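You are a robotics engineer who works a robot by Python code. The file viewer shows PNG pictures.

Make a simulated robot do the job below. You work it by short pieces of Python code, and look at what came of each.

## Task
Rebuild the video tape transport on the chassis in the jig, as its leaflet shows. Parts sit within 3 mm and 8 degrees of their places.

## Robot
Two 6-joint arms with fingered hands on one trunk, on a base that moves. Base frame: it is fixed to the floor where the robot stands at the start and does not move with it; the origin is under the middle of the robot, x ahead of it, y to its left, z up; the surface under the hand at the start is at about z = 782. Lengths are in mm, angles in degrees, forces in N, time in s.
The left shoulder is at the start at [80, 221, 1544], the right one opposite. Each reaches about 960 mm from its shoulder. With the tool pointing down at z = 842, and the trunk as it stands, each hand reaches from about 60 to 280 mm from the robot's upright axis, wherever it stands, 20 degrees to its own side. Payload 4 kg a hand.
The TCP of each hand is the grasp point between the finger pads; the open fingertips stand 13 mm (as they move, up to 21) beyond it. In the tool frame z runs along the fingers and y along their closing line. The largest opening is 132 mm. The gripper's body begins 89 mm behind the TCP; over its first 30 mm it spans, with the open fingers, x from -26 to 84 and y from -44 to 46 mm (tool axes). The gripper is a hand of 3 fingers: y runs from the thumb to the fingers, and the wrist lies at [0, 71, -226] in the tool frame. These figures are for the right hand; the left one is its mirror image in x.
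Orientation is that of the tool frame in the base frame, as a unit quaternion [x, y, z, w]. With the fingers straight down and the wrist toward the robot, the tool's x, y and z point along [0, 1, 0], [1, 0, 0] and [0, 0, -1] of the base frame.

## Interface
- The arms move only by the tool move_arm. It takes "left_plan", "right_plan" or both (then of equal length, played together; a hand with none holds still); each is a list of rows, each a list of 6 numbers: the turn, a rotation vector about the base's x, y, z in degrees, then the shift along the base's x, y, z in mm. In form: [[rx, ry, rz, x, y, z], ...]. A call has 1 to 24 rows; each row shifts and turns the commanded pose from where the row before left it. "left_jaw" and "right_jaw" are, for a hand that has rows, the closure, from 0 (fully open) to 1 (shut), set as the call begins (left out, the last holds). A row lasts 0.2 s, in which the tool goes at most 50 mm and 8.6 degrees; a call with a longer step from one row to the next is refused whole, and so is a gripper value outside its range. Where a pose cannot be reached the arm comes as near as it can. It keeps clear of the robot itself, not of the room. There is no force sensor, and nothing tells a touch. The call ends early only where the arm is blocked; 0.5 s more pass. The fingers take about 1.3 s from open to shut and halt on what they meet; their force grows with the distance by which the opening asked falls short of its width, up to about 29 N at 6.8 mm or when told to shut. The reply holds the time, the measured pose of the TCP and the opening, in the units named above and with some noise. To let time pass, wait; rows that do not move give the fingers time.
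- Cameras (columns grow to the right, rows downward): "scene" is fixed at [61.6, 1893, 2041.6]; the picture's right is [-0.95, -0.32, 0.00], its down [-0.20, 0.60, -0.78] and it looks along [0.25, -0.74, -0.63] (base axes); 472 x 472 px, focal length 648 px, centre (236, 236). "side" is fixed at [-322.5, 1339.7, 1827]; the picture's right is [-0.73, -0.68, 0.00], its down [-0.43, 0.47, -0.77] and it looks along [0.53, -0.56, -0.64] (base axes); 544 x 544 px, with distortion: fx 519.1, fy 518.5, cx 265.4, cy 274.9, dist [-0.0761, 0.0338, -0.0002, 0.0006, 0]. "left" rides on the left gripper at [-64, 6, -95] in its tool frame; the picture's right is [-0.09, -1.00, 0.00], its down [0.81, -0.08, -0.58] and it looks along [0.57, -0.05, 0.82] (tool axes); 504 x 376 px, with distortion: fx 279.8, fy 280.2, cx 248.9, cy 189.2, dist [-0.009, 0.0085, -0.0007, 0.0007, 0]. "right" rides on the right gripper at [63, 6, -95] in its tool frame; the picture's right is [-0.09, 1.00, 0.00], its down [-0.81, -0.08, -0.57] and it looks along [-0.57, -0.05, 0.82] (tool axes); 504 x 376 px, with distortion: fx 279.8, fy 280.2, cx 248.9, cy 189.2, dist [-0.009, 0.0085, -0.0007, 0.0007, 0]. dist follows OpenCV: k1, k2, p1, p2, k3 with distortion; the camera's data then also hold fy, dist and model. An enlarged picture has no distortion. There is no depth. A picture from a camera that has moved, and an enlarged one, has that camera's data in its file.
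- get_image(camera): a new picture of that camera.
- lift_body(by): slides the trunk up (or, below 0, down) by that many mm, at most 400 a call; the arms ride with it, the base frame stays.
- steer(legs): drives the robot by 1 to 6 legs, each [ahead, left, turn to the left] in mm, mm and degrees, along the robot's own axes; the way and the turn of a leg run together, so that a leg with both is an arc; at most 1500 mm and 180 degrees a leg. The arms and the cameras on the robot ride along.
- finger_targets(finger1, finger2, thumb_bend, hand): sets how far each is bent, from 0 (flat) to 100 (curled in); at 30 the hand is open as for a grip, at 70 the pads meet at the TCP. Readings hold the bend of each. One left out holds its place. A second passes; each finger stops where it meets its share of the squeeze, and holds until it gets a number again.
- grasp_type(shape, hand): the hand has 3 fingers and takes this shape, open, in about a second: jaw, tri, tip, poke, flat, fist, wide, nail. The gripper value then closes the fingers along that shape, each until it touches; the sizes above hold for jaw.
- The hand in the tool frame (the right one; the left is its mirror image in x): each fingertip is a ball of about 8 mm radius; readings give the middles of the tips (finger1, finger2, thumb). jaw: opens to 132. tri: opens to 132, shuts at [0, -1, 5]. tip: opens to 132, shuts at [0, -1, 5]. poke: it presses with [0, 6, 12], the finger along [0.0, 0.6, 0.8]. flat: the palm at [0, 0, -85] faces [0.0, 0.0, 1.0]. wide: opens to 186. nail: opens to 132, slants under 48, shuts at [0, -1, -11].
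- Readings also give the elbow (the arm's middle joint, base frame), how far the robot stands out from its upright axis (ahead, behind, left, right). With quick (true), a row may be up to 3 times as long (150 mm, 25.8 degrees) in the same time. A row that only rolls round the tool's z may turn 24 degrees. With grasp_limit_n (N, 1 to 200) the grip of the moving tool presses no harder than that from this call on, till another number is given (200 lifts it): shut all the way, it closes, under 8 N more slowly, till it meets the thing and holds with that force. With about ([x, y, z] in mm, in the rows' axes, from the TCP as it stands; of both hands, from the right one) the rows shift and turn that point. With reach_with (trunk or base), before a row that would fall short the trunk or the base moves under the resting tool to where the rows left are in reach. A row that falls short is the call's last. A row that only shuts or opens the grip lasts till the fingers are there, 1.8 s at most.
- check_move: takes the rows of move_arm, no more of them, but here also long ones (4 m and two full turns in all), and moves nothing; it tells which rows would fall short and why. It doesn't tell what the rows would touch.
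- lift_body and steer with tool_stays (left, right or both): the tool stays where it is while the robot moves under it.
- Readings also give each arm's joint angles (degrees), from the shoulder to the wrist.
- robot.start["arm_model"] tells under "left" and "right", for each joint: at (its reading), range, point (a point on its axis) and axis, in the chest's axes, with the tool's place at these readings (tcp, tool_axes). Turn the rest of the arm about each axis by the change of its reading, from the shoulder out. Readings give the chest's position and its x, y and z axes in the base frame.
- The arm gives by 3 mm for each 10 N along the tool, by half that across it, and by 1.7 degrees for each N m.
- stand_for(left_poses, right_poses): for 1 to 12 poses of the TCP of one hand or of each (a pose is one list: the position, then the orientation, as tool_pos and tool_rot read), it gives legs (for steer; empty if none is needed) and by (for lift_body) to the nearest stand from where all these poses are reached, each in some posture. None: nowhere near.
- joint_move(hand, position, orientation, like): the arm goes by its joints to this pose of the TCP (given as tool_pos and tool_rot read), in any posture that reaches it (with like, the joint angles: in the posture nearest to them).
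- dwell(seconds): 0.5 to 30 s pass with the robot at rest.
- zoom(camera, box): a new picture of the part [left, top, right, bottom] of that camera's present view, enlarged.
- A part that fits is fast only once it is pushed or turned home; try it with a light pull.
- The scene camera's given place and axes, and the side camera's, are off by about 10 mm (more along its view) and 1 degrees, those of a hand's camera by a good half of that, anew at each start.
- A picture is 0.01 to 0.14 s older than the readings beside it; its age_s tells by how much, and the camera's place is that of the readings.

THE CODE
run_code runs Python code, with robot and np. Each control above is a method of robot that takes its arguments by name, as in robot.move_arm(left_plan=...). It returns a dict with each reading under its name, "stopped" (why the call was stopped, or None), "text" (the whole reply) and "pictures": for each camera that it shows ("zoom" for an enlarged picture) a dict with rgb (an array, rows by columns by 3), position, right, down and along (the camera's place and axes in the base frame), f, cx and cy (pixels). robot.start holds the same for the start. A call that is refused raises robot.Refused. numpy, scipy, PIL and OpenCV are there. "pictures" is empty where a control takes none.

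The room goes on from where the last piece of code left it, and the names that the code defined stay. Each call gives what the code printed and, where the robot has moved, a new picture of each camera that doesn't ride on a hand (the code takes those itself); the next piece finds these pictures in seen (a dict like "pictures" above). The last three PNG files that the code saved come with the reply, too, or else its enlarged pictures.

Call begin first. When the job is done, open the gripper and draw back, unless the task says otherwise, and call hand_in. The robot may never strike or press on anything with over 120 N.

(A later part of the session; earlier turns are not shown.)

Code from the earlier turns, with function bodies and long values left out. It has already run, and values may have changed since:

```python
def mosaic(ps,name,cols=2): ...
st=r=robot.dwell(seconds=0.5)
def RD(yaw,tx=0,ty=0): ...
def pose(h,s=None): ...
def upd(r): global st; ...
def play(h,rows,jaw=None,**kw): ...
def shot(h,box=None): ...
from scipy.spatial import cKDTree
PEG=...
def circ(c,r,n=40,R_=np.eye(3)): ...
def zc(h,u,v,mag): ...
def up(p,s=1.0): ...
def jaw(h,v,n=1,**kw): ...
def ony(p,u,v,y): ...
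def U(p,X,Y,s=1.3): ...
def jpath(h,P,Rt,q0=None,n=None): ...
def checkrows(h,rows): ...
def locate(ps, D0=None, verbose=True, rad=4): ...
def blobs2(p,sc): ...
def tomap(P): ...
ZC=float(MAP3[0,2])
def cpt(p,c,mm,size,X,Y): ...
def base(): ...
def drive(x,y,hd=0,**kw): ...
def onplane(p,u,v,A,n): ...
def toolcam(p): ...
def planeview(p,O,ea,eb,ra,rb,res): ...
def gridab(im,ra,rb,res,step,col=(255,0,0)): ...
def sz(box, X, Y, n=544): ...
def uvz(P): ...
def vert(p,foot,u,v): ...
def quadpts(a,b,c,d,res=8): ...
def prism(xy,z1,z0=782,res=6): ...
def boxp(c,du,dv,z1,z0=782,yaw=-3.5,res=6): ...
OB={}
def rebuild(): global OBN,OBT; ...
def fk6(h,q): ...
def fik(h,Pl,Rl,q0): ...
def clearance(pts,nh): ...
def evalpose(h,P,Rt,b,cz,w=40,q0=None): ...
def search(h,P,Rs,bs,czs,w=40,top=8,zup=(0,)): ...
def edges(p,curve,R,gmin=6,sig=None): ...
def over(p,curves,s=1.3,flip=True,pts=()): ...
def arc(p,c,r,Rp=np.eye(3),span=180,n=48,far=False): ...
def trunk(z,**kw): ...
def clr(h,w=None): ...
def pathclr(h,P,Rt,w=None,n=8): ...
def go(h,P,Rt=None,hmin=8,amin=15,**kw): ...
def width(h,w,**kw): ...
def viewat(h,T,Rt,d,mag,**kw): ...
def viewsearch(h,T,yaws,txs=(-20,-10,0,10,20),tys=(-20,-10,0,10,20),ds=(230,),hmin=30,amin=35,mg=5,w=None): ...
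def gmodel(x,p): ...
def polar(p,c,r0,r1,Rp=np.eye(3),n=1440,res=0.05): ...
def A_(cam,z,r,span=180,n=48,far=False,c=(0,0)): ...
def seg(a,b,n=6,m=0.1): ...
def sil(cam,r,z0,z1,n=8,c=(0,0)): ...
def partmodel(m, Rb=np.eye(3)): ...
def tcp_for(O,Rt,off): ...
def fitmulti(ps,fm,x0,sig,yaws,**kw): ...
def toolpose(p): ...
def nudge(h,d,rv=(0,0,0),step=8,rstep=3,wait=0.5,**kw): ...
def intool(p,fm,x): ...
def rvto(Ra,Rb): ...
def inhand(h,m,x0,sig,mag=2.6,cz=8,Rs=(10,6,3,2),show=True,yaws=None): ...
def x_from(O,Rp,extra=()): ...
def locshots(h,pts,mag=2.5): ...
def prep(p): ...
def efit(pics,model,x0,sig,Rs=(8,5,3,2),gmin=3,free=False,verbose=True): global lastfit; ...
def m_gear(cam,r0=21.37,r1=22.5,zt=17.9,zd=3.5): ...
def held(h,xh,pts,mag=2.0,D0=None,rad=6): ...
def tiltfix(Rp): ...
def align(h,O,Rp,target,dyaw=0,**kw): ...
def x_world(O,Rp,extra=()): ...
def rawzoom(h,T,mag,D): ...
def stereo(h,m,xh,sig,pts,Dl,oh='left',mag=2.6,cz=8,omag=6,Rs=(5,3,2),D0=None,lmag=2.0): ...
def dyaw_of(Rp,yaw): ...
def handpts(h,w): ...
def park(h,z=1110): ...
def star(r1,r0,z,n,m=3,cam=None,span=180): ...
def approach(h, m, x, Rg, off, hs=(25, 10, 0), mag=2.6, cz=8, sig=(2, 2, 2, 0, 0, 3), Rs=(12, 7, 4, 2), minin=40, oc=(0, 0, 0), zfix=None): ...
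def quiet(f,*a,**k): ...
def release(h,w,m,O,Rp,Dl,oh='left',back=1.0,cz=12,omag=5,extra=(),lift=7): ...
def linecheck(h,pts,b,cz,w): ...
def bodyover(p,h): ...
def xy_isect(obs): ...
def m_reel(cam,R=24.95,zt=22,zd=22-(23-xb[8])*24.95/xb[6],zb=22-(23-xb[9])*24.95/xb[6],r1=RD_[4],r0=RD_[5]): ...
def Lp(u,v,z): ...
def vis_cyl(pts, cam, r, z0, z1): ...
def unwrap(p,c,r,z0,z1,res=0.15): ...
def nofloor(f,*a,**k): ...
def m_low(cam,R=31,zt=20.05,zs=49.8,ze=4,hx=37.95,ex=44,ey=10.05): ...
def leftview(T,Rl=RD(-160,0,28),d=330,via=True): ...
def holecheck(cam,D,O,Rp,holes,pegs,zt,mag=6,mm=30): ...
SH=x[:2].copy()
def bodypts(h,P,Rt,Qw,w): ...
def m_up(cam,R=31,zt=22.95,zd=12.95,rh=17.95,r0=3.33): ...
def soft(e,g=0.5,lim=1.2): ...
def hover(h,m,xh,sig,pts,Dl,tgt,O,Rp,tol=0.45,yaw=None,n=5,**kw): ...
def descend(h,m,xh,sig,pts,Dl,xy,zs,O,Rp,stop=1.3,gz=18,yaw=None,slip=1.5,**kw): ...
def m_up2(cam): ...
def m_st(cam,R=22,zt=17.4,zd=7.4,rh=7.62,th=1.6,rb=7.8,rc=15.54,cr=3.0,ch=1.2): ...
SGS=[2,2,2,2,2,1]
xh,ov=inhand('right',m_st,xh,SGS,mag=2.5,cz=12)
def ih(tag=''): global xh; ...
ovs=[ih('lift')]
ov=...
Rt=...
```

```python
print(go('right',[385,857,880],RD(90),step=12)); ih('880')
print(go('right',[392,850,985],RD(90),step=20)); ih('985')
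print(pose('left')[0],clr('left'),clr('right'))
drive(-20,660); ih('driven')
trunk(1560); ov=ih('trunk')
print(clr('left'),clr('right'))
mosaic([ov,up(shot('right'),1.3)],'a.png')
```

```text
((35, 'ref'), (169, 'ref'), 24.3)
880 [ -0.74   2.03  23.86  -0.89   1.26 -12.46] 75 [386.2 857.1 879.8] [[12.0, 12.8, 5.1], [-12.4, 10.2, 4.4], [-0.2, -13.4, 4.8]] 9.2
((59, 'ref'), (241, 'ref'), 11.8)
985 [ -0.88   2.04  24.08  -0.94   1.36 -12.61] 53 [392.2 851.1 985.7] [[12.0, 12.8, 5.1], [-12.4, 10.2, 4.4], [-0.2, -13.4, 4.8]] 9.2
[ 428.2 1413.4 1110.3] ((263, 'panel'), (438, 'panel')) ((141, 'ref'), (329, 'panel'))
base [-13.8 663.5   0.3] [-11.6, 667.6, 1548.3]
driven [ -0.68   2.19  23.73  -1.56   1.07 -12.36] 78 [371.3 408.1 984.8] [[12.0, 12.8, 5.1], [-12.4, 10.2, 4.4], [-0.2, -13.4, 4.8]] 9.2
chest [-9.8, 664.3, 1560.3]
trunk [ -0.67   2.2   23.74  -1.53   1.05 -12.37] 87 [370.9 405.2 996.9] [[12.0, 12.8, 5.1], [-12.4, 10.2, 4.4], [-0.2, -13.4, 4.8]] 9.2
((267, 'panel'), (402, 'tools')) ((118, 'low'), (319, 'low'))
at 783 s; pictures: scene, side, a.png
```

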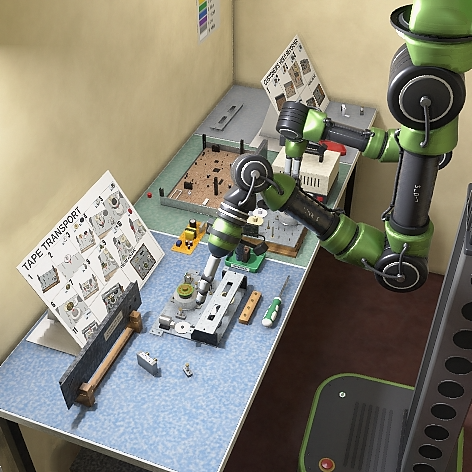

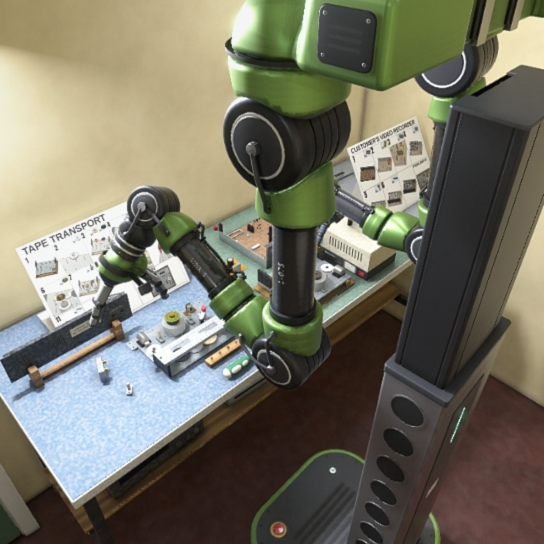

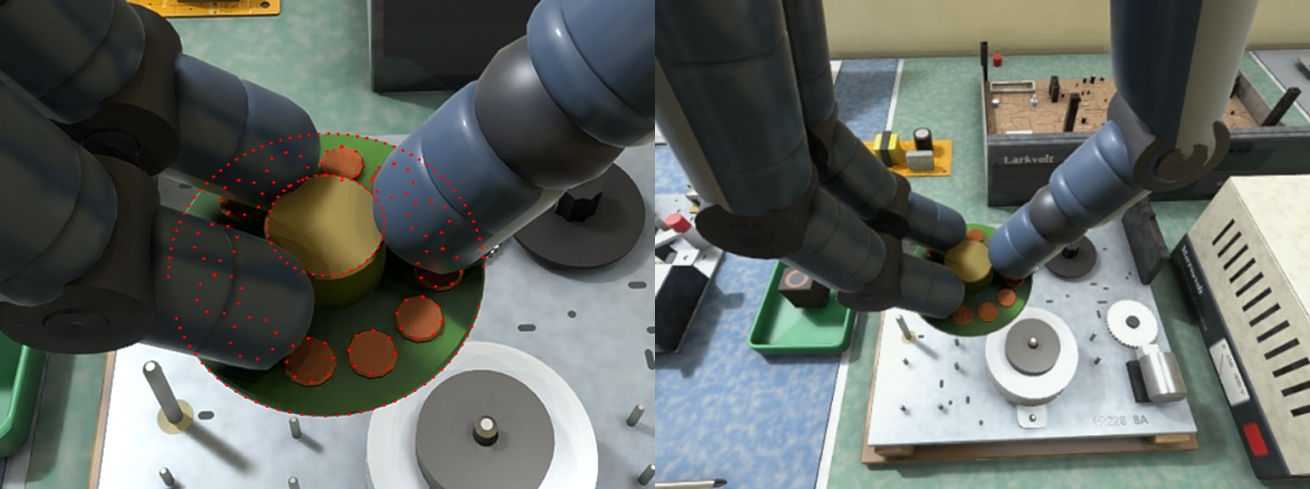

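```python
Rg=RD(90)
T=np.array([SH[0],SH[1],ZC+49.5+20])
print(go('right',tcp_for(T,Rg,xh[:3]),Rg,step=20))
Dl=leftview([SH[0],SH[1],ZC+45],RD(-178,0,25),d=350)
PTS=[[420,310,ZC],[365,425,ZC]]
KW=dict(mag=2.5,cz=8,omag=4,lmag=1.9)
O,Rp,xh,ov,pb=stereo('right',m_st,xh,SGS,PTS,Dl,**KW)
print(O-[0,0,ZC],tiltfix(Rp),xh)
mosaic(ov,'a.png')
```

```text
((31, 'low'), (227, 'low'), 13.9)
((212, 'ref'), (405, 'tools'), 12.2)
((139, 'jig'), (323, 'tools'), 16.6)
locate n 16 D [ 0.07  0.13 -0.03 -0.68 -1.53  0.91] rms 0.61 sd [0.1  0.07 0.11]
locate n 9 D [ 0.08 -0.04 -0.2  -0.16  0.85  1.06] rms 0.29 sd [0.2  0.13 0.08]
fit [386.08 374.88 886.06   1.16  -1.   167.43] inl 64 / 234 med 0.17 sd [0.09 0.04 0.12 0.21 0.15 0.14]
fit [385.59 375.2  886.93   2.56  -0.66 167.71] inl 134 / 468 med 0.27 sd [0.03 0.04 0.03 0.13 0.11 0.13]
[385.59 375.2   70.32] [-2.56  0.66  0.  ] [ -0.16   2.37  22.98  -2.33   0.6  -12.28]
at 789 s; pictures: scene, side, a.png
```

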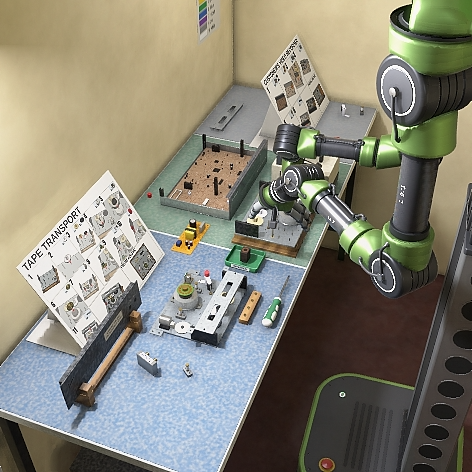

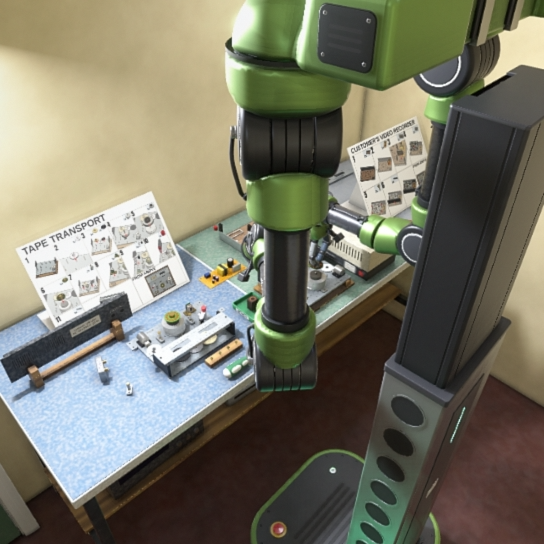

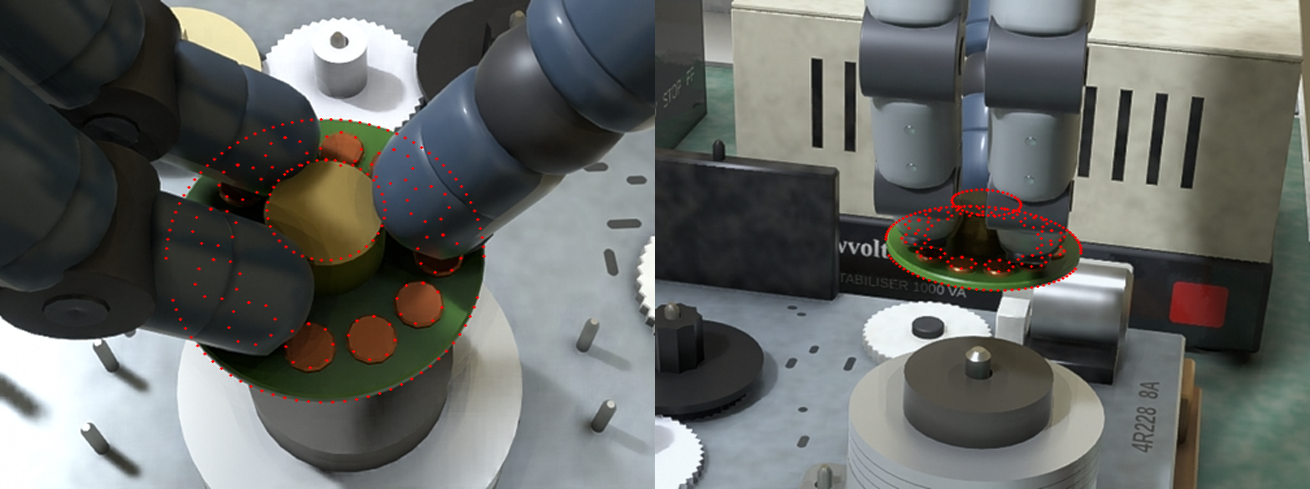

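```python
O,Rp,xh,ov=quiet(hover,'right',m_st,xh,SGS,PTS,Dl,np.array([SH[0],SH[1],ZC+53.0]),O,Rp,tol=0.4,**KW)
print(O-[0,0,ZC],tiltfix(Rp),xh)
mosaic(ov,'a.png')
```

```text
>> hover err [-0.86  1.51  1.12] tilt [-0.28  0.43] dyaw 0 | inl 134 / 468 med 0.22 | ['locate n 9 ']
>> hover err [-0.41  1.04  1.29] tilt [-0.18 -0.13] dyaw 0 | inl 128 / 468 med 0.23 | ['locate n 9 ']
>> hover err [-0.36  0.44  0.59] tilt [-0.29 -0.03] dyaw 0 | inl 119 / 468 med 0.32 | ['locate n 9 ']
>> hover err [-0.39 -0.43 -0.02] tilt [0.49 0.07] dyaw 0 | inl 115 / 468 med 0.3  | ['locate n 8 ']
>> hover err [-0.39 -0.43 -0.07] tilt [ 0.41 -0.07] dyaw 0 | inl 118 / 468 med 0.22 | ['locate n 8 ']
[385.04 372.49  52.93] [ 0.41 -0.07  0.  ] [ -0.14   2.45  22.95  -2.23   0.72 -12.04]
at 795 s; pictures: scene, side, a.png
```

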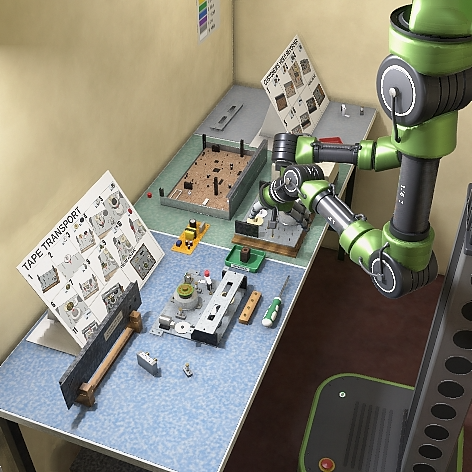

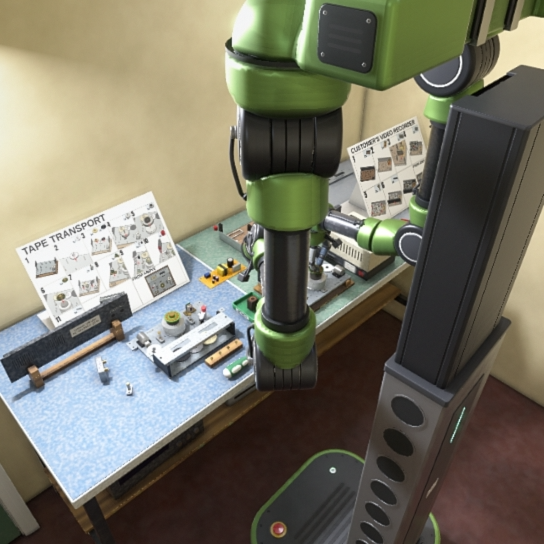

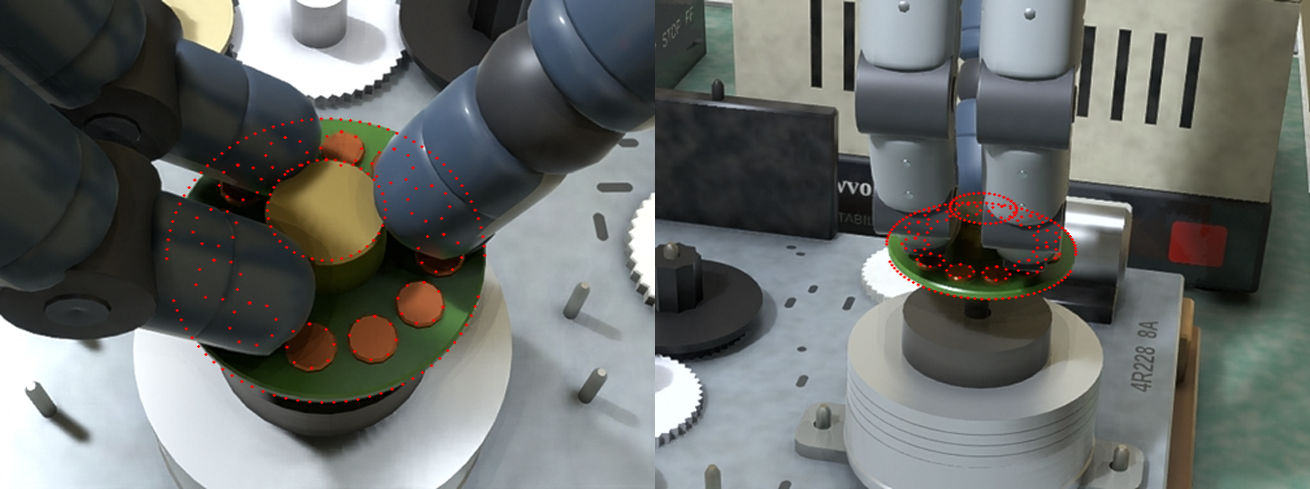

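```python
O,Rp,xh,ov=quiet(descend,'right',m_st,xh,SGS,PTS,Dl,SH,[ZC+50,ZC+47.5,ZC+45,ZC+43,ZC+41.5],O,Rp,stop=1.3,gz=8,**KW)
print(O-[0,0,ZC],tiltfix(Rp),xh)
mosaic(ov,'a.png')
```

```text
>> z-target 0.32 z-ZC 50.32 err [-0.17  0.51] tilt [ 0.35 -0.11] dyaw 0 slip [-0.03 -0.05  0.05 -0.03 -0.1  -0.04] | inl 121 / 468 med 0.3  | ['locate n 8 ']
>> z-target -0.10 z-ZC 47.40 err [-0.14 -0.12] tilt [ 0.02 -0.11] dyaw 0 slip [-0.1   0.02  0.11 -0.35  0.03 -0.2 ] | inl 122 / 468 med 0.34 | ['locate n 7 ']
>> z-target -2.48 z-ZC 42.52 err [ 1.01 -0.06] tilt [-0.35  0.97] dyaw 0 slip [-0.69  0.26  1.   -0.18  0.9  -0.39] | inl 87 / 468 med 0.23  | ['locate n 5 ']
>> z-target -0.29 z-ZC 42.71 err [0.9  0.07] tilt [0.62 2.07] dyaw 0 slip [-0.18 -0.24 -0.01  0.96  1.08  0.34] | inl 95 / 468 med 0.23  | ['locate n 5 ']
>> z-target 0.63 z-ZC 42.13 err [0.81 0.01] tilt [-1.05  1.55] dyaw 0 slip [ 0.11  0.49 -0.01 -1.63 -0.49 -0.94] | inl 89 / 468 med 0.25  | ['locate n 5 ']
[386.24 372.93  42.13] [-1.05  1.55  0.  ] [ -1.03   2.94  24.09  -3.47   2.13 -13.27]
at 800 s; pictures: scene, side, a.png
```

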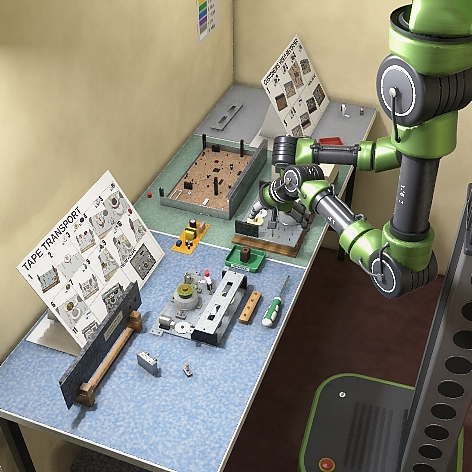

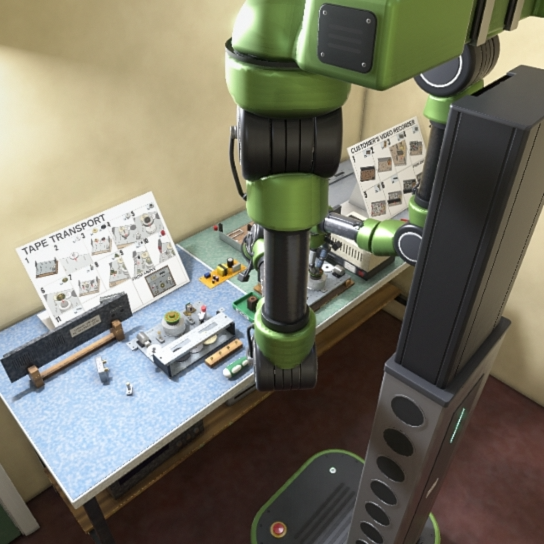

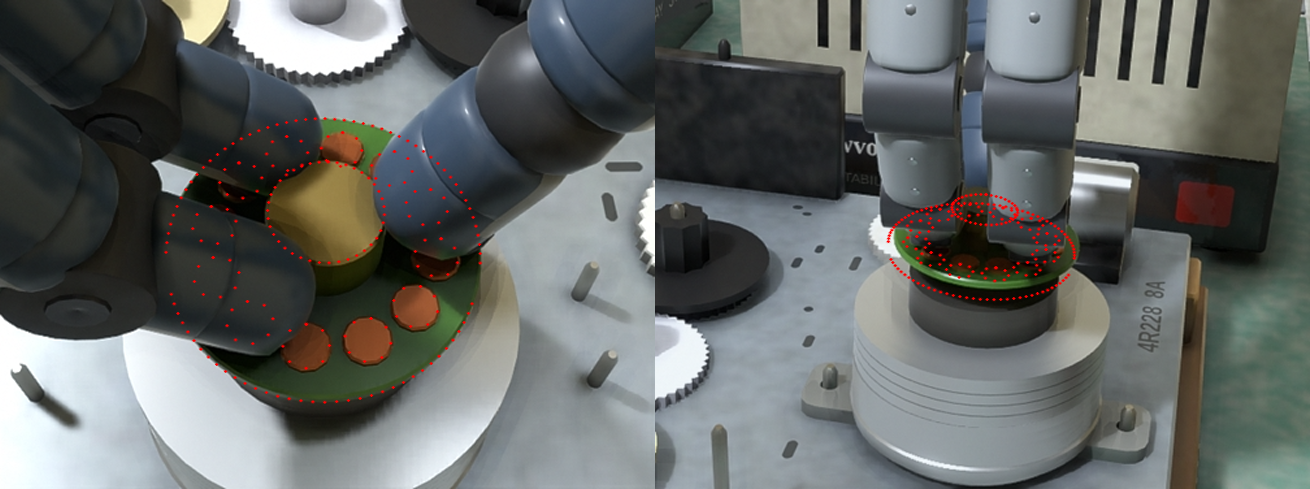

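```python
fs=partmodel(m_st)
def sidefit(x0,mag=5):
    pb=rawzoom('left',x0[:3]+[0,0,8],mag,Dl)
    x,_=efit([pb],fs,x0,[1.5,0.2,3,2,2,1],Rs=(12,8,5,3,2),verbose=False); print('side',x[:3]-[SH[0],SH[1],ZC],x[3:],lastfit['inl'])
    return x,over(pb,fs(x,pb))
x0=x_world(O,Rp); x0[:5]=[SH[0],SH[1],ZC+44.5,0,0]
xs_,o1=sidefit(x0)
xh,o2=inhand('right',m_st,xh,SGS,mag=2.5,cz=12)
print(pose('right'),st['right_fingertips'])
mosaic([o1,o2],'a.png')
```

```text
side [-0.41 -1.7  43.32] [  2.75  -1.07 166.76] 72
fit [ -0.72   3.08  23.54  -4.01   1.66 -13.21] inl 60 / 234 med 0.19 sd [0.1  0.06 0.16 0.27 0.18 0.15]
(array([386.2, 368.5, 884.4]), array([[-1.  , -0.  , -0.01],
       [-0.  ,  1.  , -0.05],
       [ 0.01, -0.05, -1.  ]])) [[12.0, 12.8, 5.1], [-12.4, 10.2, 4.4], [-0.2, -13.4, 4.8]]
at 800 s; pictures: a.png
```

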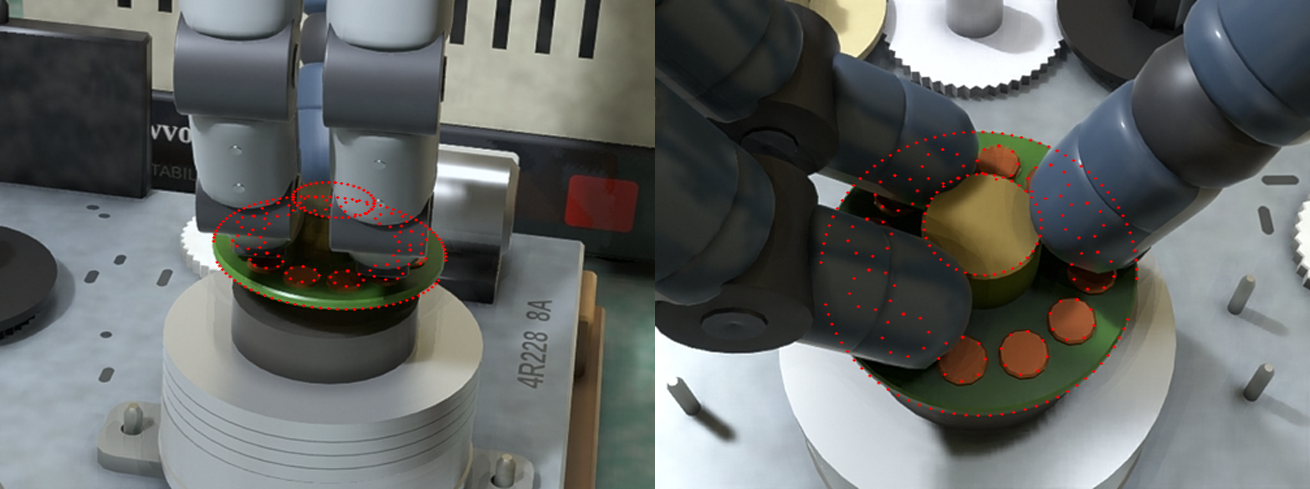

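```python
def sidefit(x0,mag=5,sig=[1.5,0,3,2,2,1]):
    pb=rawzoom('left',x0[:3]+[0,0,8],mag,Dl)
    x,_=efit([pb],fs,x0,sig,Rs=(10,6,3,2),verbose=False); print('side',x[:3]-[SH[0],SH[1],ZC],x[3:],lastfit['inl'])
    return x,over(pb,fs(x,pb))
xs_[1]=SH[1]; xs_[2]=ZC+44.1
xs_,o1=sidefit(xs_)
for i,d in enumerate([[0.2,0.7,-1.2],[0,0,-1.2],[0,0,-1.0]]):
    nudge('right',d,step=1.5); x0=xs_.copy(); x0[2]-=0.6; xs_,o1=sidefit(x0); o2=ih()
mosaic([o1,o2],'a.png')
```

```text
side [-0.56  0.   44.14] [  3.27  -0.82 166.26] 65
side [-0.12  0.   43.1 ] [  0.85  -1.   166.59] 60
 [ -0.72   2.6   23.84  -2.69   1.63 -12.97] 62 [386.2 371.1 882.9] [[12.0, 12.8, 5.1], [-12.4, 10.2, 4.4], [-0.2, -13.4, 4.8]] 9.1
side [-0.41  0.   42.19] [  0.09  -1.48 165.76] 67
 [ -0.81   2.1   23.42  -1.22   1.88 -12.91] 72 [385.7 370.4 881.7] [[12.0, 12.8, 5.1], [-12.4, 10.2, 4.4], [-0.2, -13.4, 4.8]] 9.1
side [-0.44  0.   41.76] [  3.61   0.21 166.9 ] 48
 [ -0.65   1.59  23.02  -1.9    0.68 -13.19] 64 [386.1 370.5 881.5] [[11.4, 12.4, 5.2], [-11.8, 9.7, 4.5], [-0.2, -13.4, 4.8]] 9.2
at 803 s; pictures: scene, side, a.png
```

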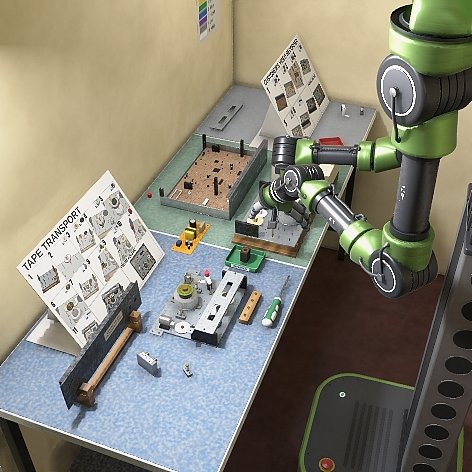

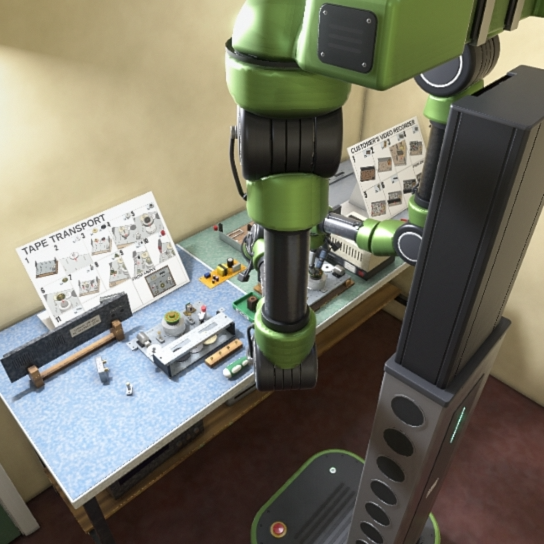

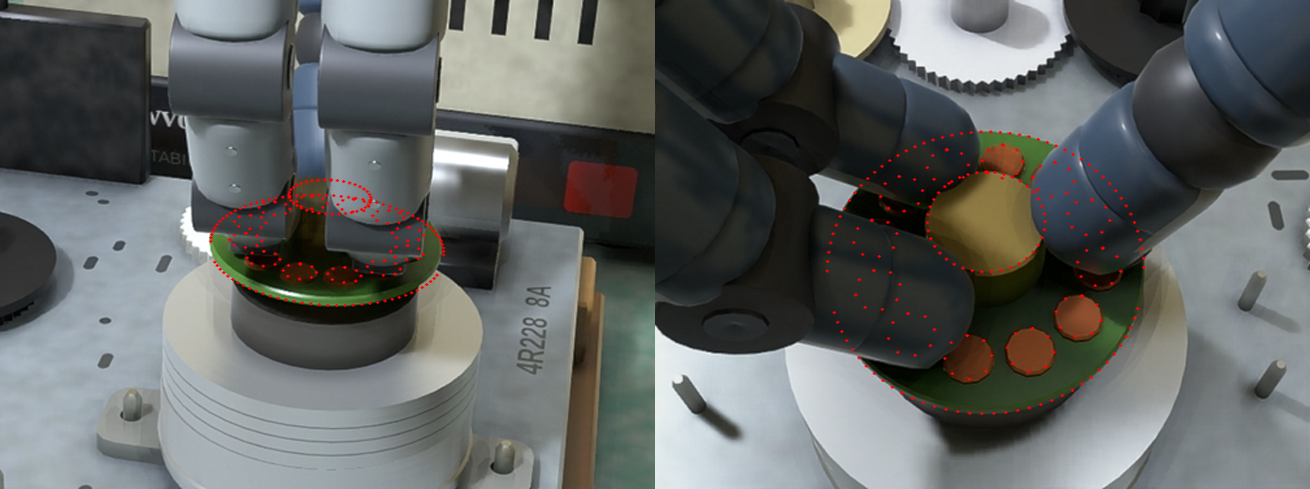

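```python
nudge('right',[0,0,-1.5],step=1.5); xs_,o1=sidefit(xs_); o2=ih()
nudge('right',[0,0,2.2],step=1.5); o2=ih()
width('right',22,grasp_limit_n=200); upd(robot.dwell(seconds=0.7)); o2=ih('open')
nudge('right',[0,0,8],step=2.5)
xs_,o3=sidefit(xs_)
mosaic([o1,o2,o3,up(zc('right',250,190,2),1.3)],'a.png')
```

```text
side [-0.45  0.   41.62] [  3.76   0.35 166.86] 50
 [ -0.65   1.46  22.96  -1.83   0.84 -13.12] 60 [386.2 370.6 881.3] [[11.4, 12.4, 5.2], [-11.9, 8.8, 4.4], [-0.2, -13.4, 4.8]] 9.6
 [ -0.54   1.46  22.93  -1.88   0.58 -13.3 ] 65 [386.2 370.6 881.4] [[11.4, 12.4, 5.2], [-11.9, 8.8, 4.4], [-0.2, -13.4, 4.8]] 9.5
open [ -0.49   2.19  24.02  -1.67   0.35 -13.18] 108 [386.2 371.4 883.2] [[12.1, 20.9, 5.0], [-12.3, 19.0, 5.6], [0.2, -20.2, 4.1]] 22.7
side [-0.12  0.   42.65] [  0.81  -0.07 167.07] 73
at 810 s; pictures: scene, side, a.png
```

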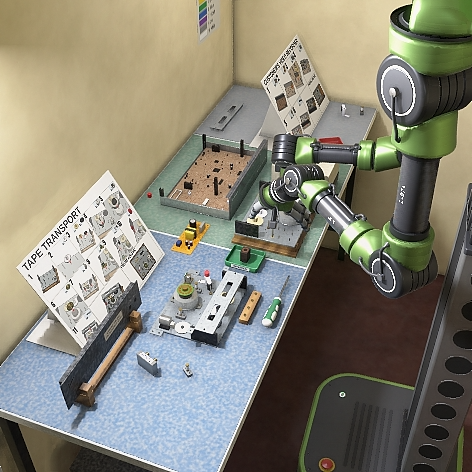

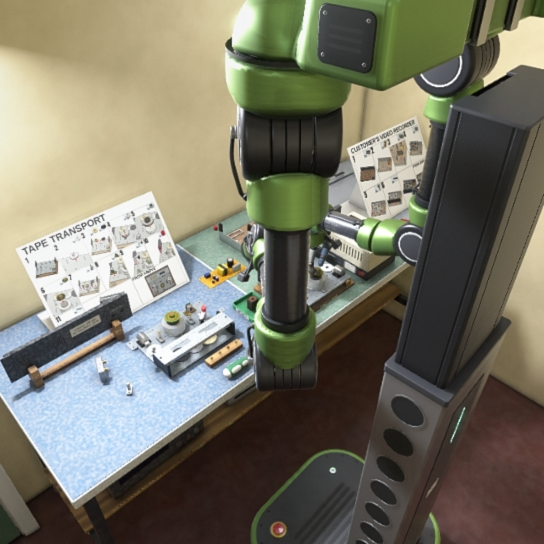

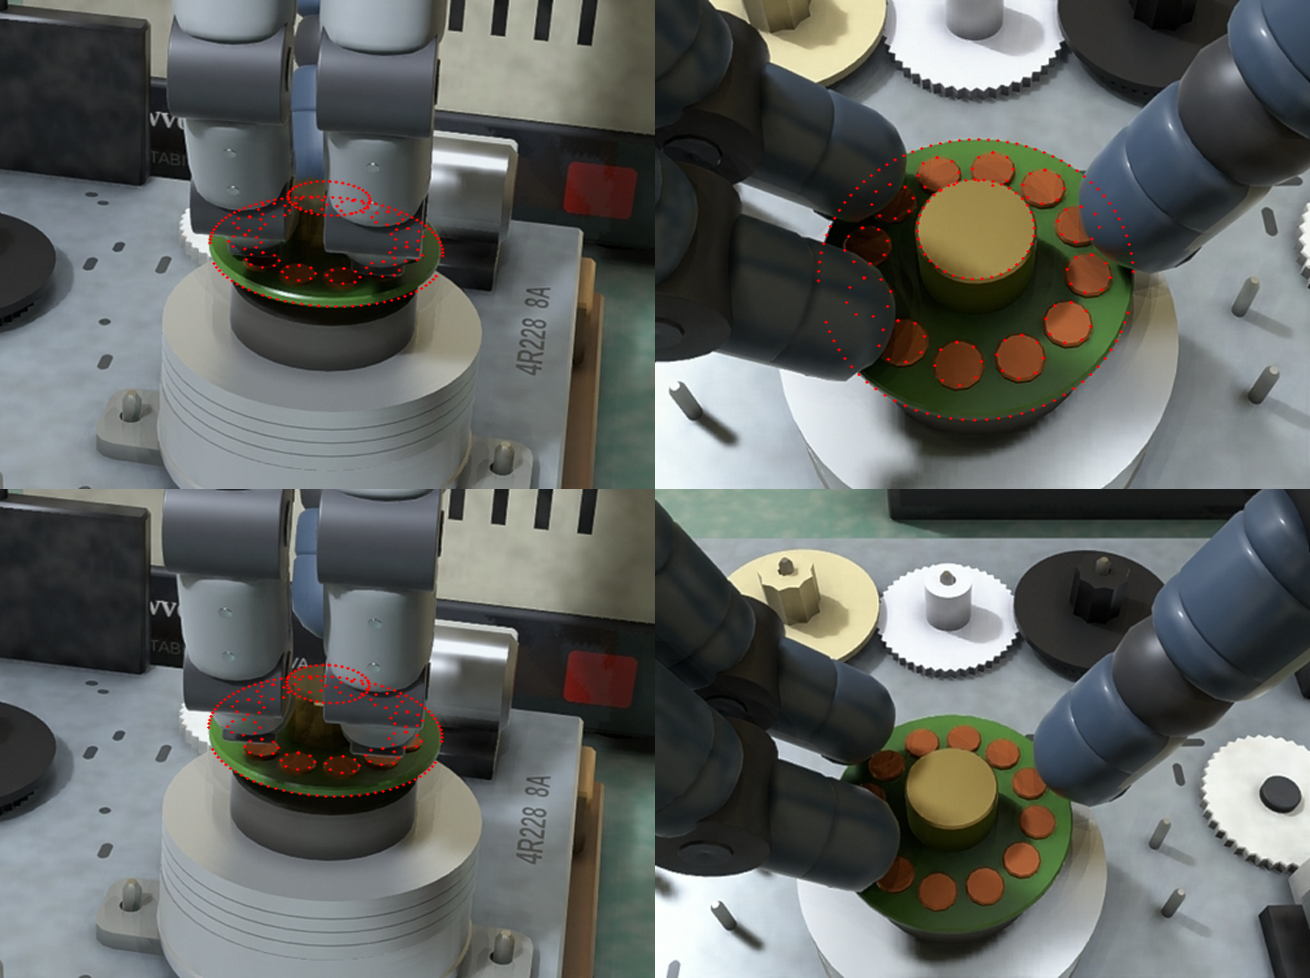

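```python
nudge('right',[0,0,25],step=8)
OB['stator']=np.concatenate([circ([SH[0],SH[1],ZC+51],r,30) for r in (22,16,10)]+[circ([SH[0],SH[1],ZC+60],r,16) for r in (8,3)]); rebuild()
print(go('right',[385,371,975],RD(90)))
ims=[]
for shp in ('tip','tri','jaw'):
    upd(robot.grasp_type(shape=shp,hand='right')); print(shp,'open',st['right_fingertips'])
    for v in (0.75,0.9,1.0):
        jaw('right',v,grasp_limit_n=5); upd(robot.dwell(seconds=0.5)); print('  ',v,st['right_fingertips'],st['right_gripper_width'])
    ims.append(up(zc('right',250,190,2),1.3))
width('right',30)
mosaic(ims+[up(shot('left'),1.3)],'a.png')
```

```text
((32, 'stator'), (226, 'stator'), 18.0)
tip open [[12.3, 71.0, 5.6], [-12.2, 71.5, 5.8], [0.6, -74.6, 4.1]]
   0.75 [[12.0, 24.3, 6.0], [-12.1, 24.2, 4.7], [-0.5, -26.1, 4.3]] 31.8
   0.9 [[12.4, 15.0, 5.3], [-11.8, 13.4, 4.9], [0.2, -14.2, 4.4]] 13.4
   1.0 [[11.5, 4.9, 4.8], [-12.2, 5.0, 5.4], [-0.3, -3.7, 2.7]] 0.0
tri open [[12.2, 68.9, 7.1], [-12.3, 68.7, 7.1], [0.7, -71.5, 5.7]]
   0.75 [[12.1, 25.7, 4.4], [-12.0, 25.3, 4.3], [0.0, -25.2, 3.7]] 32.6
   0.9 [[11.9, 14.3, 5.1], [-12.2, 15.0, 4.9], [-0.4, -15.2, 4.5]] 13.3
   1.0 [[11.7, 3.6, 5.0], [-12.0, 4.5, 4.5], [0.0, -4.8, 3.1]] 0.0
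jaw open [[12.0, 71.0, 6.1], [-11.3, 68.8, 7.0], [0.0, -69.8, 5.3]]
   0.75 [[12.0, 23.6, 4.9], [-12.6, 25.3, 4.5], [0.1, -26.5, 3.6]] 34.0
   0.9 [[12.0, 15.0, 5.1], [-11.7, 14.2, 5.4], [0.1, -16.5, 3.5]] 14.9
   1.0 [[12.5, 5.3, 4.3], [-12.7, 3.6, 4.6], [0.5, -4.8, 3.1]] 0.2
at 837 s; pictures: scene, side, a.png
```

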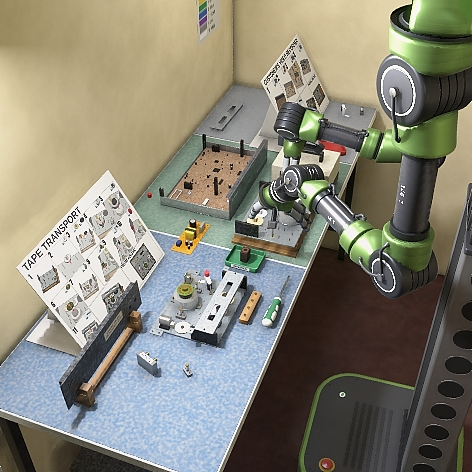

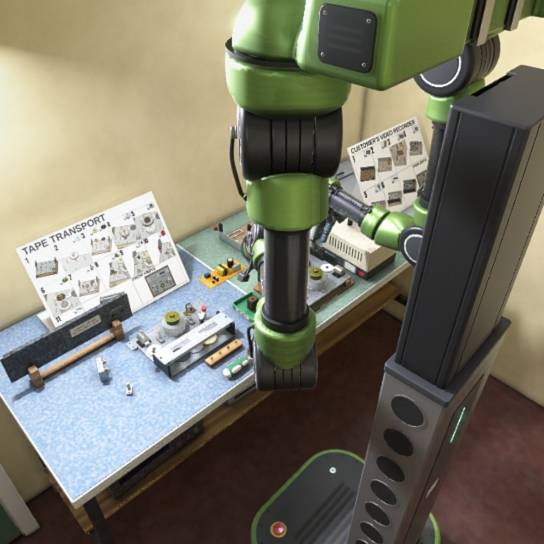

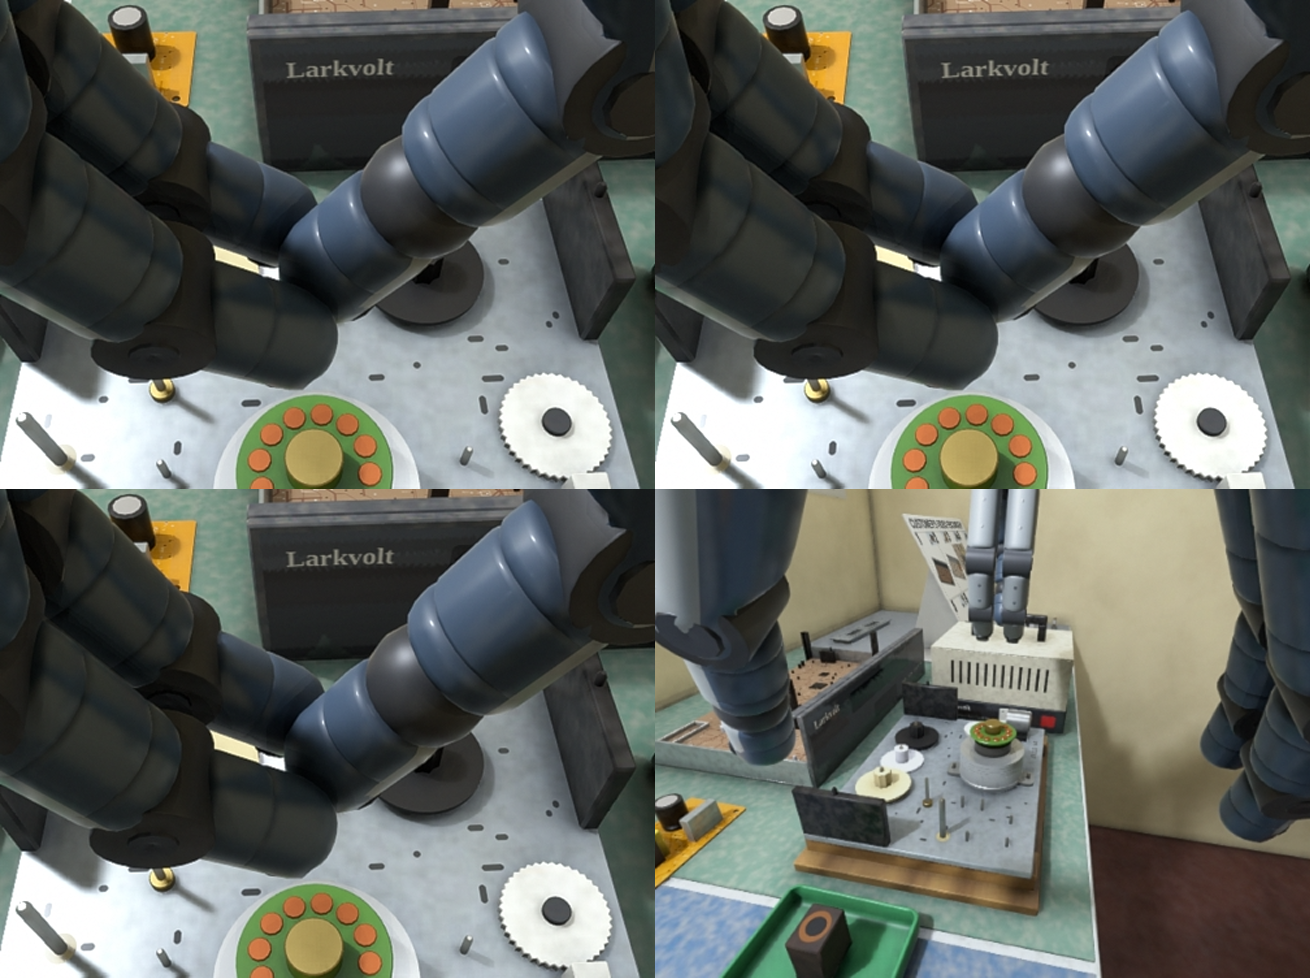

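```python
GL=(np.array(PEG['gLf'][:2])+PEG['gLn'][:2])/2; GR=(np.array(PEG['gRf'][:2])+PEG['gRn'][:2])/2
print(GL,GR,{k:np.round(v,2) for k,v in PEG.items()})
for k in ('low','up','stator','jig'): print(k,OB[k].min(0),OB[k].max(0),len(OB[k]))
def handclr(h,P,Rt,w,skip=('plate',)):
    hp=handpts(h,w); W=P+hp[:,:3]@Rt.T; out=[]
    for k,v in OB.items():
        if k in skip or np.min(np.linalg.norm(v[::7]-P,axis=1))>260: continue
        d,_=cKDTree(v).query(W); out.append((round(float(np.min(d-hp[:,3])),1),k))
    return sorted(out)[:2]
for nm,G in (('L',GL),('R',GR)):
    for yaw in (0,20,40,60,120,140,160,180):
        Rt=RD(yaw); print(nm,yaw,[handclr('right',tcp_for([G[0],G[1],ZC+27],Rt,[sx*6,0,4.5]),Rt,14) for sx in (1,-1)])
```

```text
[396.15 424.45] [389.85 320.77] {'beige': array([481.21, 412.47,   2.  ,  26.  ]), 'idler': array([478.51, 367.45,   2.  ,  21.  ]), 'black': array([475.8 , 322.63,   2.  ,  26.  ]), 'capstan': array([436.58, 426.18,   1.7 ,  29.  ]), 'pinch': array([414.15, 461.42,   2.  ,  39.  ]), 'pinch2': array([394.33, 462.5 ,   1.5 ,  10.  ]), 'headL': array([362.65, 463.67,   1.5 ,   9.  ]), 'headR': array([361.18, 437.77,   1.5 ,   9.  ]), 'gLf': array([405.01, 423.86,   1.5 ,  12.5 ]), 'gLn': array([387.28, 425.04,   1.5 ,  12.5 ]), 'gRf': array([398.82, 320.28,   1.5 ,  12.5 ]), 'gRn': array([380.89, 321.26,   1.5 ,  12.5 ]), 'drumf': array([422.68, 370.59,   2.  ,  10.  ]), 'drumn': array([347.28, 375.51,   2.  ,  10.  ])}
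low [340.45 341.56 816.61] [429.51 404.54 866.61] 813
up [354.48 341.93 841.61] [416.43 403.91 859.61] 320
stator [363.56 350.96 867.61] [407.43 394.89 876.61] 122
jig [349.11 253.8  782.  ] [526.87 480.76 862.  ] 4904
L 0 [[(2.9, 'up'), (4.1, 'low')], [(7.5, 'p_gLf'), (7.6, 'p_gLn')]]
L 20 [[(-0.5, 'up'), (2.1, 'low')], [(-0.0, 'p_pinch'), (6.9, 'p_capstan')]]
L 40 [[(-5.3, 'up'), (-4.2, 'stator')], [(-1.5, 'p_pinch'), (3.1, 'up')]]
L 60 [[(-6.8, 'up'), (-6.3, 'stator')], [(-4.2, 'stator'), (-3.5, 'up')]]
L 120 [[(4.5, 'up'), (5.5, 'p_pinch')], [(-5.0, 'up'), (-2.4, 'stator')]]
L 140 [[(7.4, 'p_gLn'), (7.6, 'p_gLf')], [(0.6, 'up'), (3.0, 'low')]]
L 160 [[(7.1, 'p_gLn'), (7.3, 'p_gLf')], [(1.4, 'up'), (2.4, 'low')]]
L 180 [[(6.3, 'up'), (6.9, 'low')], [(-5.5, 'up'), (-2.1, 'low')]]
R 0 [[(7.8, 'p_gRf'), (7.9, 'p_gRn')], [(-0.1, 'up'), (1.6, 'low')]]
R 20 [[(2.4, 'jig'), (5.1, 'up')], [(-6.7, 'up'), (-2.4, 'low')]]
R 40 [[(-2.0, 'up'), (-1.7, 'jig')], [(-6.1, 'up'), (-5.3, 'stator')]]
R 60 [[(-7.4, 'up'), (-4.1, 'stator')], [(-7.9, 'up'), (-7.0, 'stator')]]
R 120 [[(-7.1, 'stator'), (-6.7, 'up')], [(-7.7, 'up'), (-6.4, 'stator')]]
R 140 [[(-8.2, 'up'), (-5.8, 'stator')], [(-5.2, 'up'), (0.6, 'low')]]
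R 160 [[(-7.3, 'up'), (-2.3, 'low')], [(1.8, 'up'), (2.8, 'jig')]]
R 180 [[(-3.4, 'up'), (-1.0, 'low')], [(-3.3, 'jig'), (7.5, 'p_gRn')]]
at 837 s; pictures: none, as the robot has not moved
```

```python
sv={k:OB.pop(k) for k in ('plate','p_gLf','p_gLn','p_gRf','p_gRn')}; rebuild()
bs=[(x,y,0) for x in (-120,-70,-20,30,80) for y in range(300,901,100)]
print('L right hand'); o=search('right',[GL[0],GL[1],ZC+31],[(y,RD(y)) for y in (145,155)],bs,[1500,1545,1580],w=14,top=6,zup=(0,120))
for oo in sorted(o,key=lambda t:-t[4]['mg'])[:6]: print('  mg',oo[1:4],np.round(oo[4]['q']),oo[4]['mg'],oo[4]['arm'])
for y in (0,180):
    print('R right hand',y); o=search('right',[GR[0],GR[1],ZC+31],[(y,RD(y))],[(x,y_-100,0) for x,y_,_ in bs],[1500,1545,1580],w=14,top=0,zup=(0,120))
    for oo in sorted(o,key=lambda t:-t[4]['mg'])[:6]: print('  mg',oo[1:4],np.round(oo[4]['q']),oo[4]['mg'],oo[4]['arm'])
print('R left hand'); o=search('left',[GR[0],GR[1],ZC+31],[(y,RD(y)) for y in (-155,-165)],[(x,700-y_,0) for x,y_,_ in bs],[1500,1545,1580],w=14,top=0,zup=(0,120))
for oo in sorted(o,key=lambda t:-t[4]['mg'])[:6]: print('  mg',oo[1:4],np.round(oo[4]['q']),oo[4]['mg'],oo[4]['arm'])
OB.update(sv); rebuild()
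print([ (j['range']) for j in robot.start['arm_model']['right']['joints']] if 'joints' in robot.start['arm_model']['right'] else robot.start['arm_model']['right'])
```

```text
L right hand
16 145 (-120, 300, 0) 1500 [-46.  30.  46. -41. -73. -88.] 41.9 (8, 'up') (169, 'stator')
16 145 (-120, 300, 0) 1545 [-46.  39.  21. -46. -62. -76.] 19.1 (8, 'up') (169, 'stator')
16 145 (-120, 400, 0) 1500 [ -37.   16.   67.  -40.  -73. -100.] 41.5 (8, 'up') (169, 'stator')
16 145 (-120, 400, 0) 1545 [-37.  19.  55. -42. -67. -93.] 48.5 (8, 'up') (169, 'stator')
16 145 (-120, 400, 0) 1580 [-37.  23.  43. -45. -60. -87.] 40.8 (8, 'up') (169, 'stator')
16 145 (-120, 500, 0) 1500 [ -26.    7.   79.  -37.  -69. -110.] 45.9 (8, 'up') (169, 'stator')
  mg (155, (-70, 500, 0), 1580) [ -29.    2.   71.  -40.  -54. -108.] 60.7 (166, 'stator')
  mg (155, (-120, 500, 0), 1580) [ -25.    9.   62.  -40.  -51. -110.] 60.0 (166, 'stator')
  mg (145, (-70, 600, 0), 1580) [ -15.   -3.   76.  -38.  -52. -112.] 59.9 (169, 'stator')
  mg (145, (-120, 600, 0), 1580) [ -13.    5.   67.  -38.  -50. -113.] 59.0 (169, 'stator')
  mg (155, (-20, 500, 0), 1580) [ -33.   -5.   79.  -40.  -57. -105.] 57.6 (166, 'stator')
  mg (145, (-120, 500, 0), 1580) [ -26.   11.   59.  -42.  -57. -100.] 57.5 (169, 'stator')
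R right hand 0
R right hand 180
  mg (180, (30, 300, 0), 1580) [ -49.   -5.   79.  -38.  -52. -113.] 57.8 (160, 'stab')
  mg (180, (-70, 200, 0), 1545) [ -48.   16.   59.  -37.  -52. -115.] 56.9 (159, 'stab')
  mg (180, (30, 300, 0), 1545) [ -49.   -7.   87.  -35.  -57. -117.] 54.7 (157, 'stab')
  mg (180, (-20, 200, 0), 1545) [ -53.   10.   67.  -37.  -57. -112.] 54.1 (158, 'stab')
  mg (180, (-20, 200, 0), 1580) [ -53.   13.   58.  -41.  -52. -106.] 54.1 (161, 'stab')
  mg (180, (-20, 300, 0), 1580) [ -43.   -0.   74.  -36.  -48. -119.] 53.4 (161, 'stab')
R left hand
  mg (-165, (-70, 300, 0), 1580) [ -35.    4.   69.  -39.  -52. -111.] 60.7 (152, 'stab')
  mg (-165, (-20, 300, 0), 1580) [ -40.   -2.   76.  -39.  -55. -108.] 59.7 (152, 'stab')
  mg (-165, (-120, 300, 0), 1580) [ -31.   11.   59.  -38.  -48. -113.] 57.4 (152, 'stab')
  mg (-155, (-70, 200, 0), 1580) [ -22.   -2.   76.  -37.  -51. -115.] 57.4 (147, 'stab')
  mg (-155, (-70, 300, 0), 1580) [ -36.    6.   67.  -41.  -58. -101.] 56.8 (147, 'stab')
  mg (-155, (-20, 200, 0), 1580) [ -26.   -9.   83.  -38.  -53. -111.] 56.8 (147, 'stab')
{'at': [-25.95, 52.14, 0.0, 28.01, 18.15, -115.9, 28.62], 'range': [[-107.0, 107.0], [-66.0, 124.0], [0.0, 0.0], [2.0, 147.0], [-164.0, 164.0], [-115.0, 115.0], [-172.0, 172.0]], 'point': [[73.9, -222.2, 103.8], [74.3, -222.1, 0.2], [154.4, -183.2, -68.5], [362.2, -82.2, -198.8], [453.6, -37.8, -254.5], [659.7, 62.5, -293.4], [615.1, 62.5, -347.3]], 'axis': [[0.0037, 0.0008, -1.0], [0.4375, -0.8992, 0.0009], [0.0, 0.0, 0.0], [0.4375, -0.8992, 0.0009], [0.8866, 0.4312, -0.1674], [0.369, -0.8775, -0.3062], [-0.6382, 0.0003, -0.7699]], 'slides': [False, False, False, False, False, False, False], 'tcp': [590.4, 62.6, -519.5], 'tool_axes': [[-0.0002, 1.0, 0.0006], [1.0, 0.0002, 0.006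], [0.006, 0.0006, -1.0]]}
at 837 s; pictures: none, as the robot has not moved
```

```python
b=base()
print(go('left',[b[0]+400,b[1]+110,1050],RD(-135,0,20))); print(park('left')); 
trunk(1546)
print(go('right',[400,390,1000],RD(95)))
for bb in [(10,1120,0),(10,1050,0),(40,1100,0)]:
    for z in (809,900,980): print(bb,z,{k:(np.round(v) if k=='q' else v) for k,v in evalpose('right',[485,979,z],RD(105),bb,1546,20).items() if k!='elbow'})
drive(10,1100)
print(pose('right')[0],clr('right'),clr('left'))
G1=np.array([484.6,978.8,782])
g1b=[viewat('right',G1+[0,0,14],RD(105),190,3.5)]
mosaic([up(g1b[0],1.3),up(shot('right'),1.3)],'a.png')
```

```text
((144, 'ref'), (333, 'tools'), 19.2)
((211, 'ref'), (398, 'tools'), 13.3)
chest [-11.3, 663.4, 1549.6]
((77, 'stator'), (270, 'stator'), 14.6)
(10, 1120, 0) 809 {'q': array([-22.,   9.,  62., -40., -80., -73.]), 'mg': 35.3, 'hand': (23, 'tuner'), 'arm': (128, 'panel')}
(10, 1120, 0) 900 {'q': array([-22.,   4.,  84., -40., -93., -84.]), 'mg': 22.3, 'hand': (63, 'tuner'), 'arm': (209, 'panel')}
(10, 1120, 0) 980 {'q': array([ -22.,    4.,   97.,  -41., -103.,  -92.]), 'mg': 12.0, 'hand': (110, 'panel'), 'arm': (285, 'panel')}
(10, 1050, 0) 809 {'q': array([-30.,  15.,  54., -39., -83., -65.]), 'mg': 31.8, 'hand': (23, 'tuner'), 'arm': (128, 'panel')}
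(10, 1050, 0) 900 {'q': array([-30.,   9.,  78., -39., -97., -76.]), 'mg': 17.8, 'hand': (63, 'tuner'), 'arm': (209, 'panel')}
(10, 1050, 0) 980 {'q': array([ -30.,    8.,   92.,  -41., -108.,  -85.]), 'mg': 7.3, 'hand': (110, 'panel'), 'arm': (285, 'panel')}
(40, 1100, 0) 809 {'q': array([-26.,   5.,  66., -39., -83., -70.]), 'mg': 31.9, 'hand': (23, 'tuner'), 'arm': (128, 'panel')}
(40, 1100, 0) 900 {'q': array([-26.,   1.,  87., -39., -96., -81.]), 'mg': 19.1, 'hand': (63, 'tuner'), 'arm': (209, 'panel')}
(40, 1100, 0) 980 {'q': array([ -26.,    1.,  101.,  -41., -106.,  -89.]), 'mg': 8.8, 'hand': (110, 'panel'), 'arm': (285, 'panel')}
base [  10.8 1097.1   -0.1] [12.8, 1098.2, 1548.9]
[423.4 826.2 999.3] ((150, 'ref'), (329, 'panel')) ((251, 'panel'), (432, 'panel'))
((45, 'ref'), (193, 'panel'), 15.4)
at 849 s; pictures: scene, side, a.png
```

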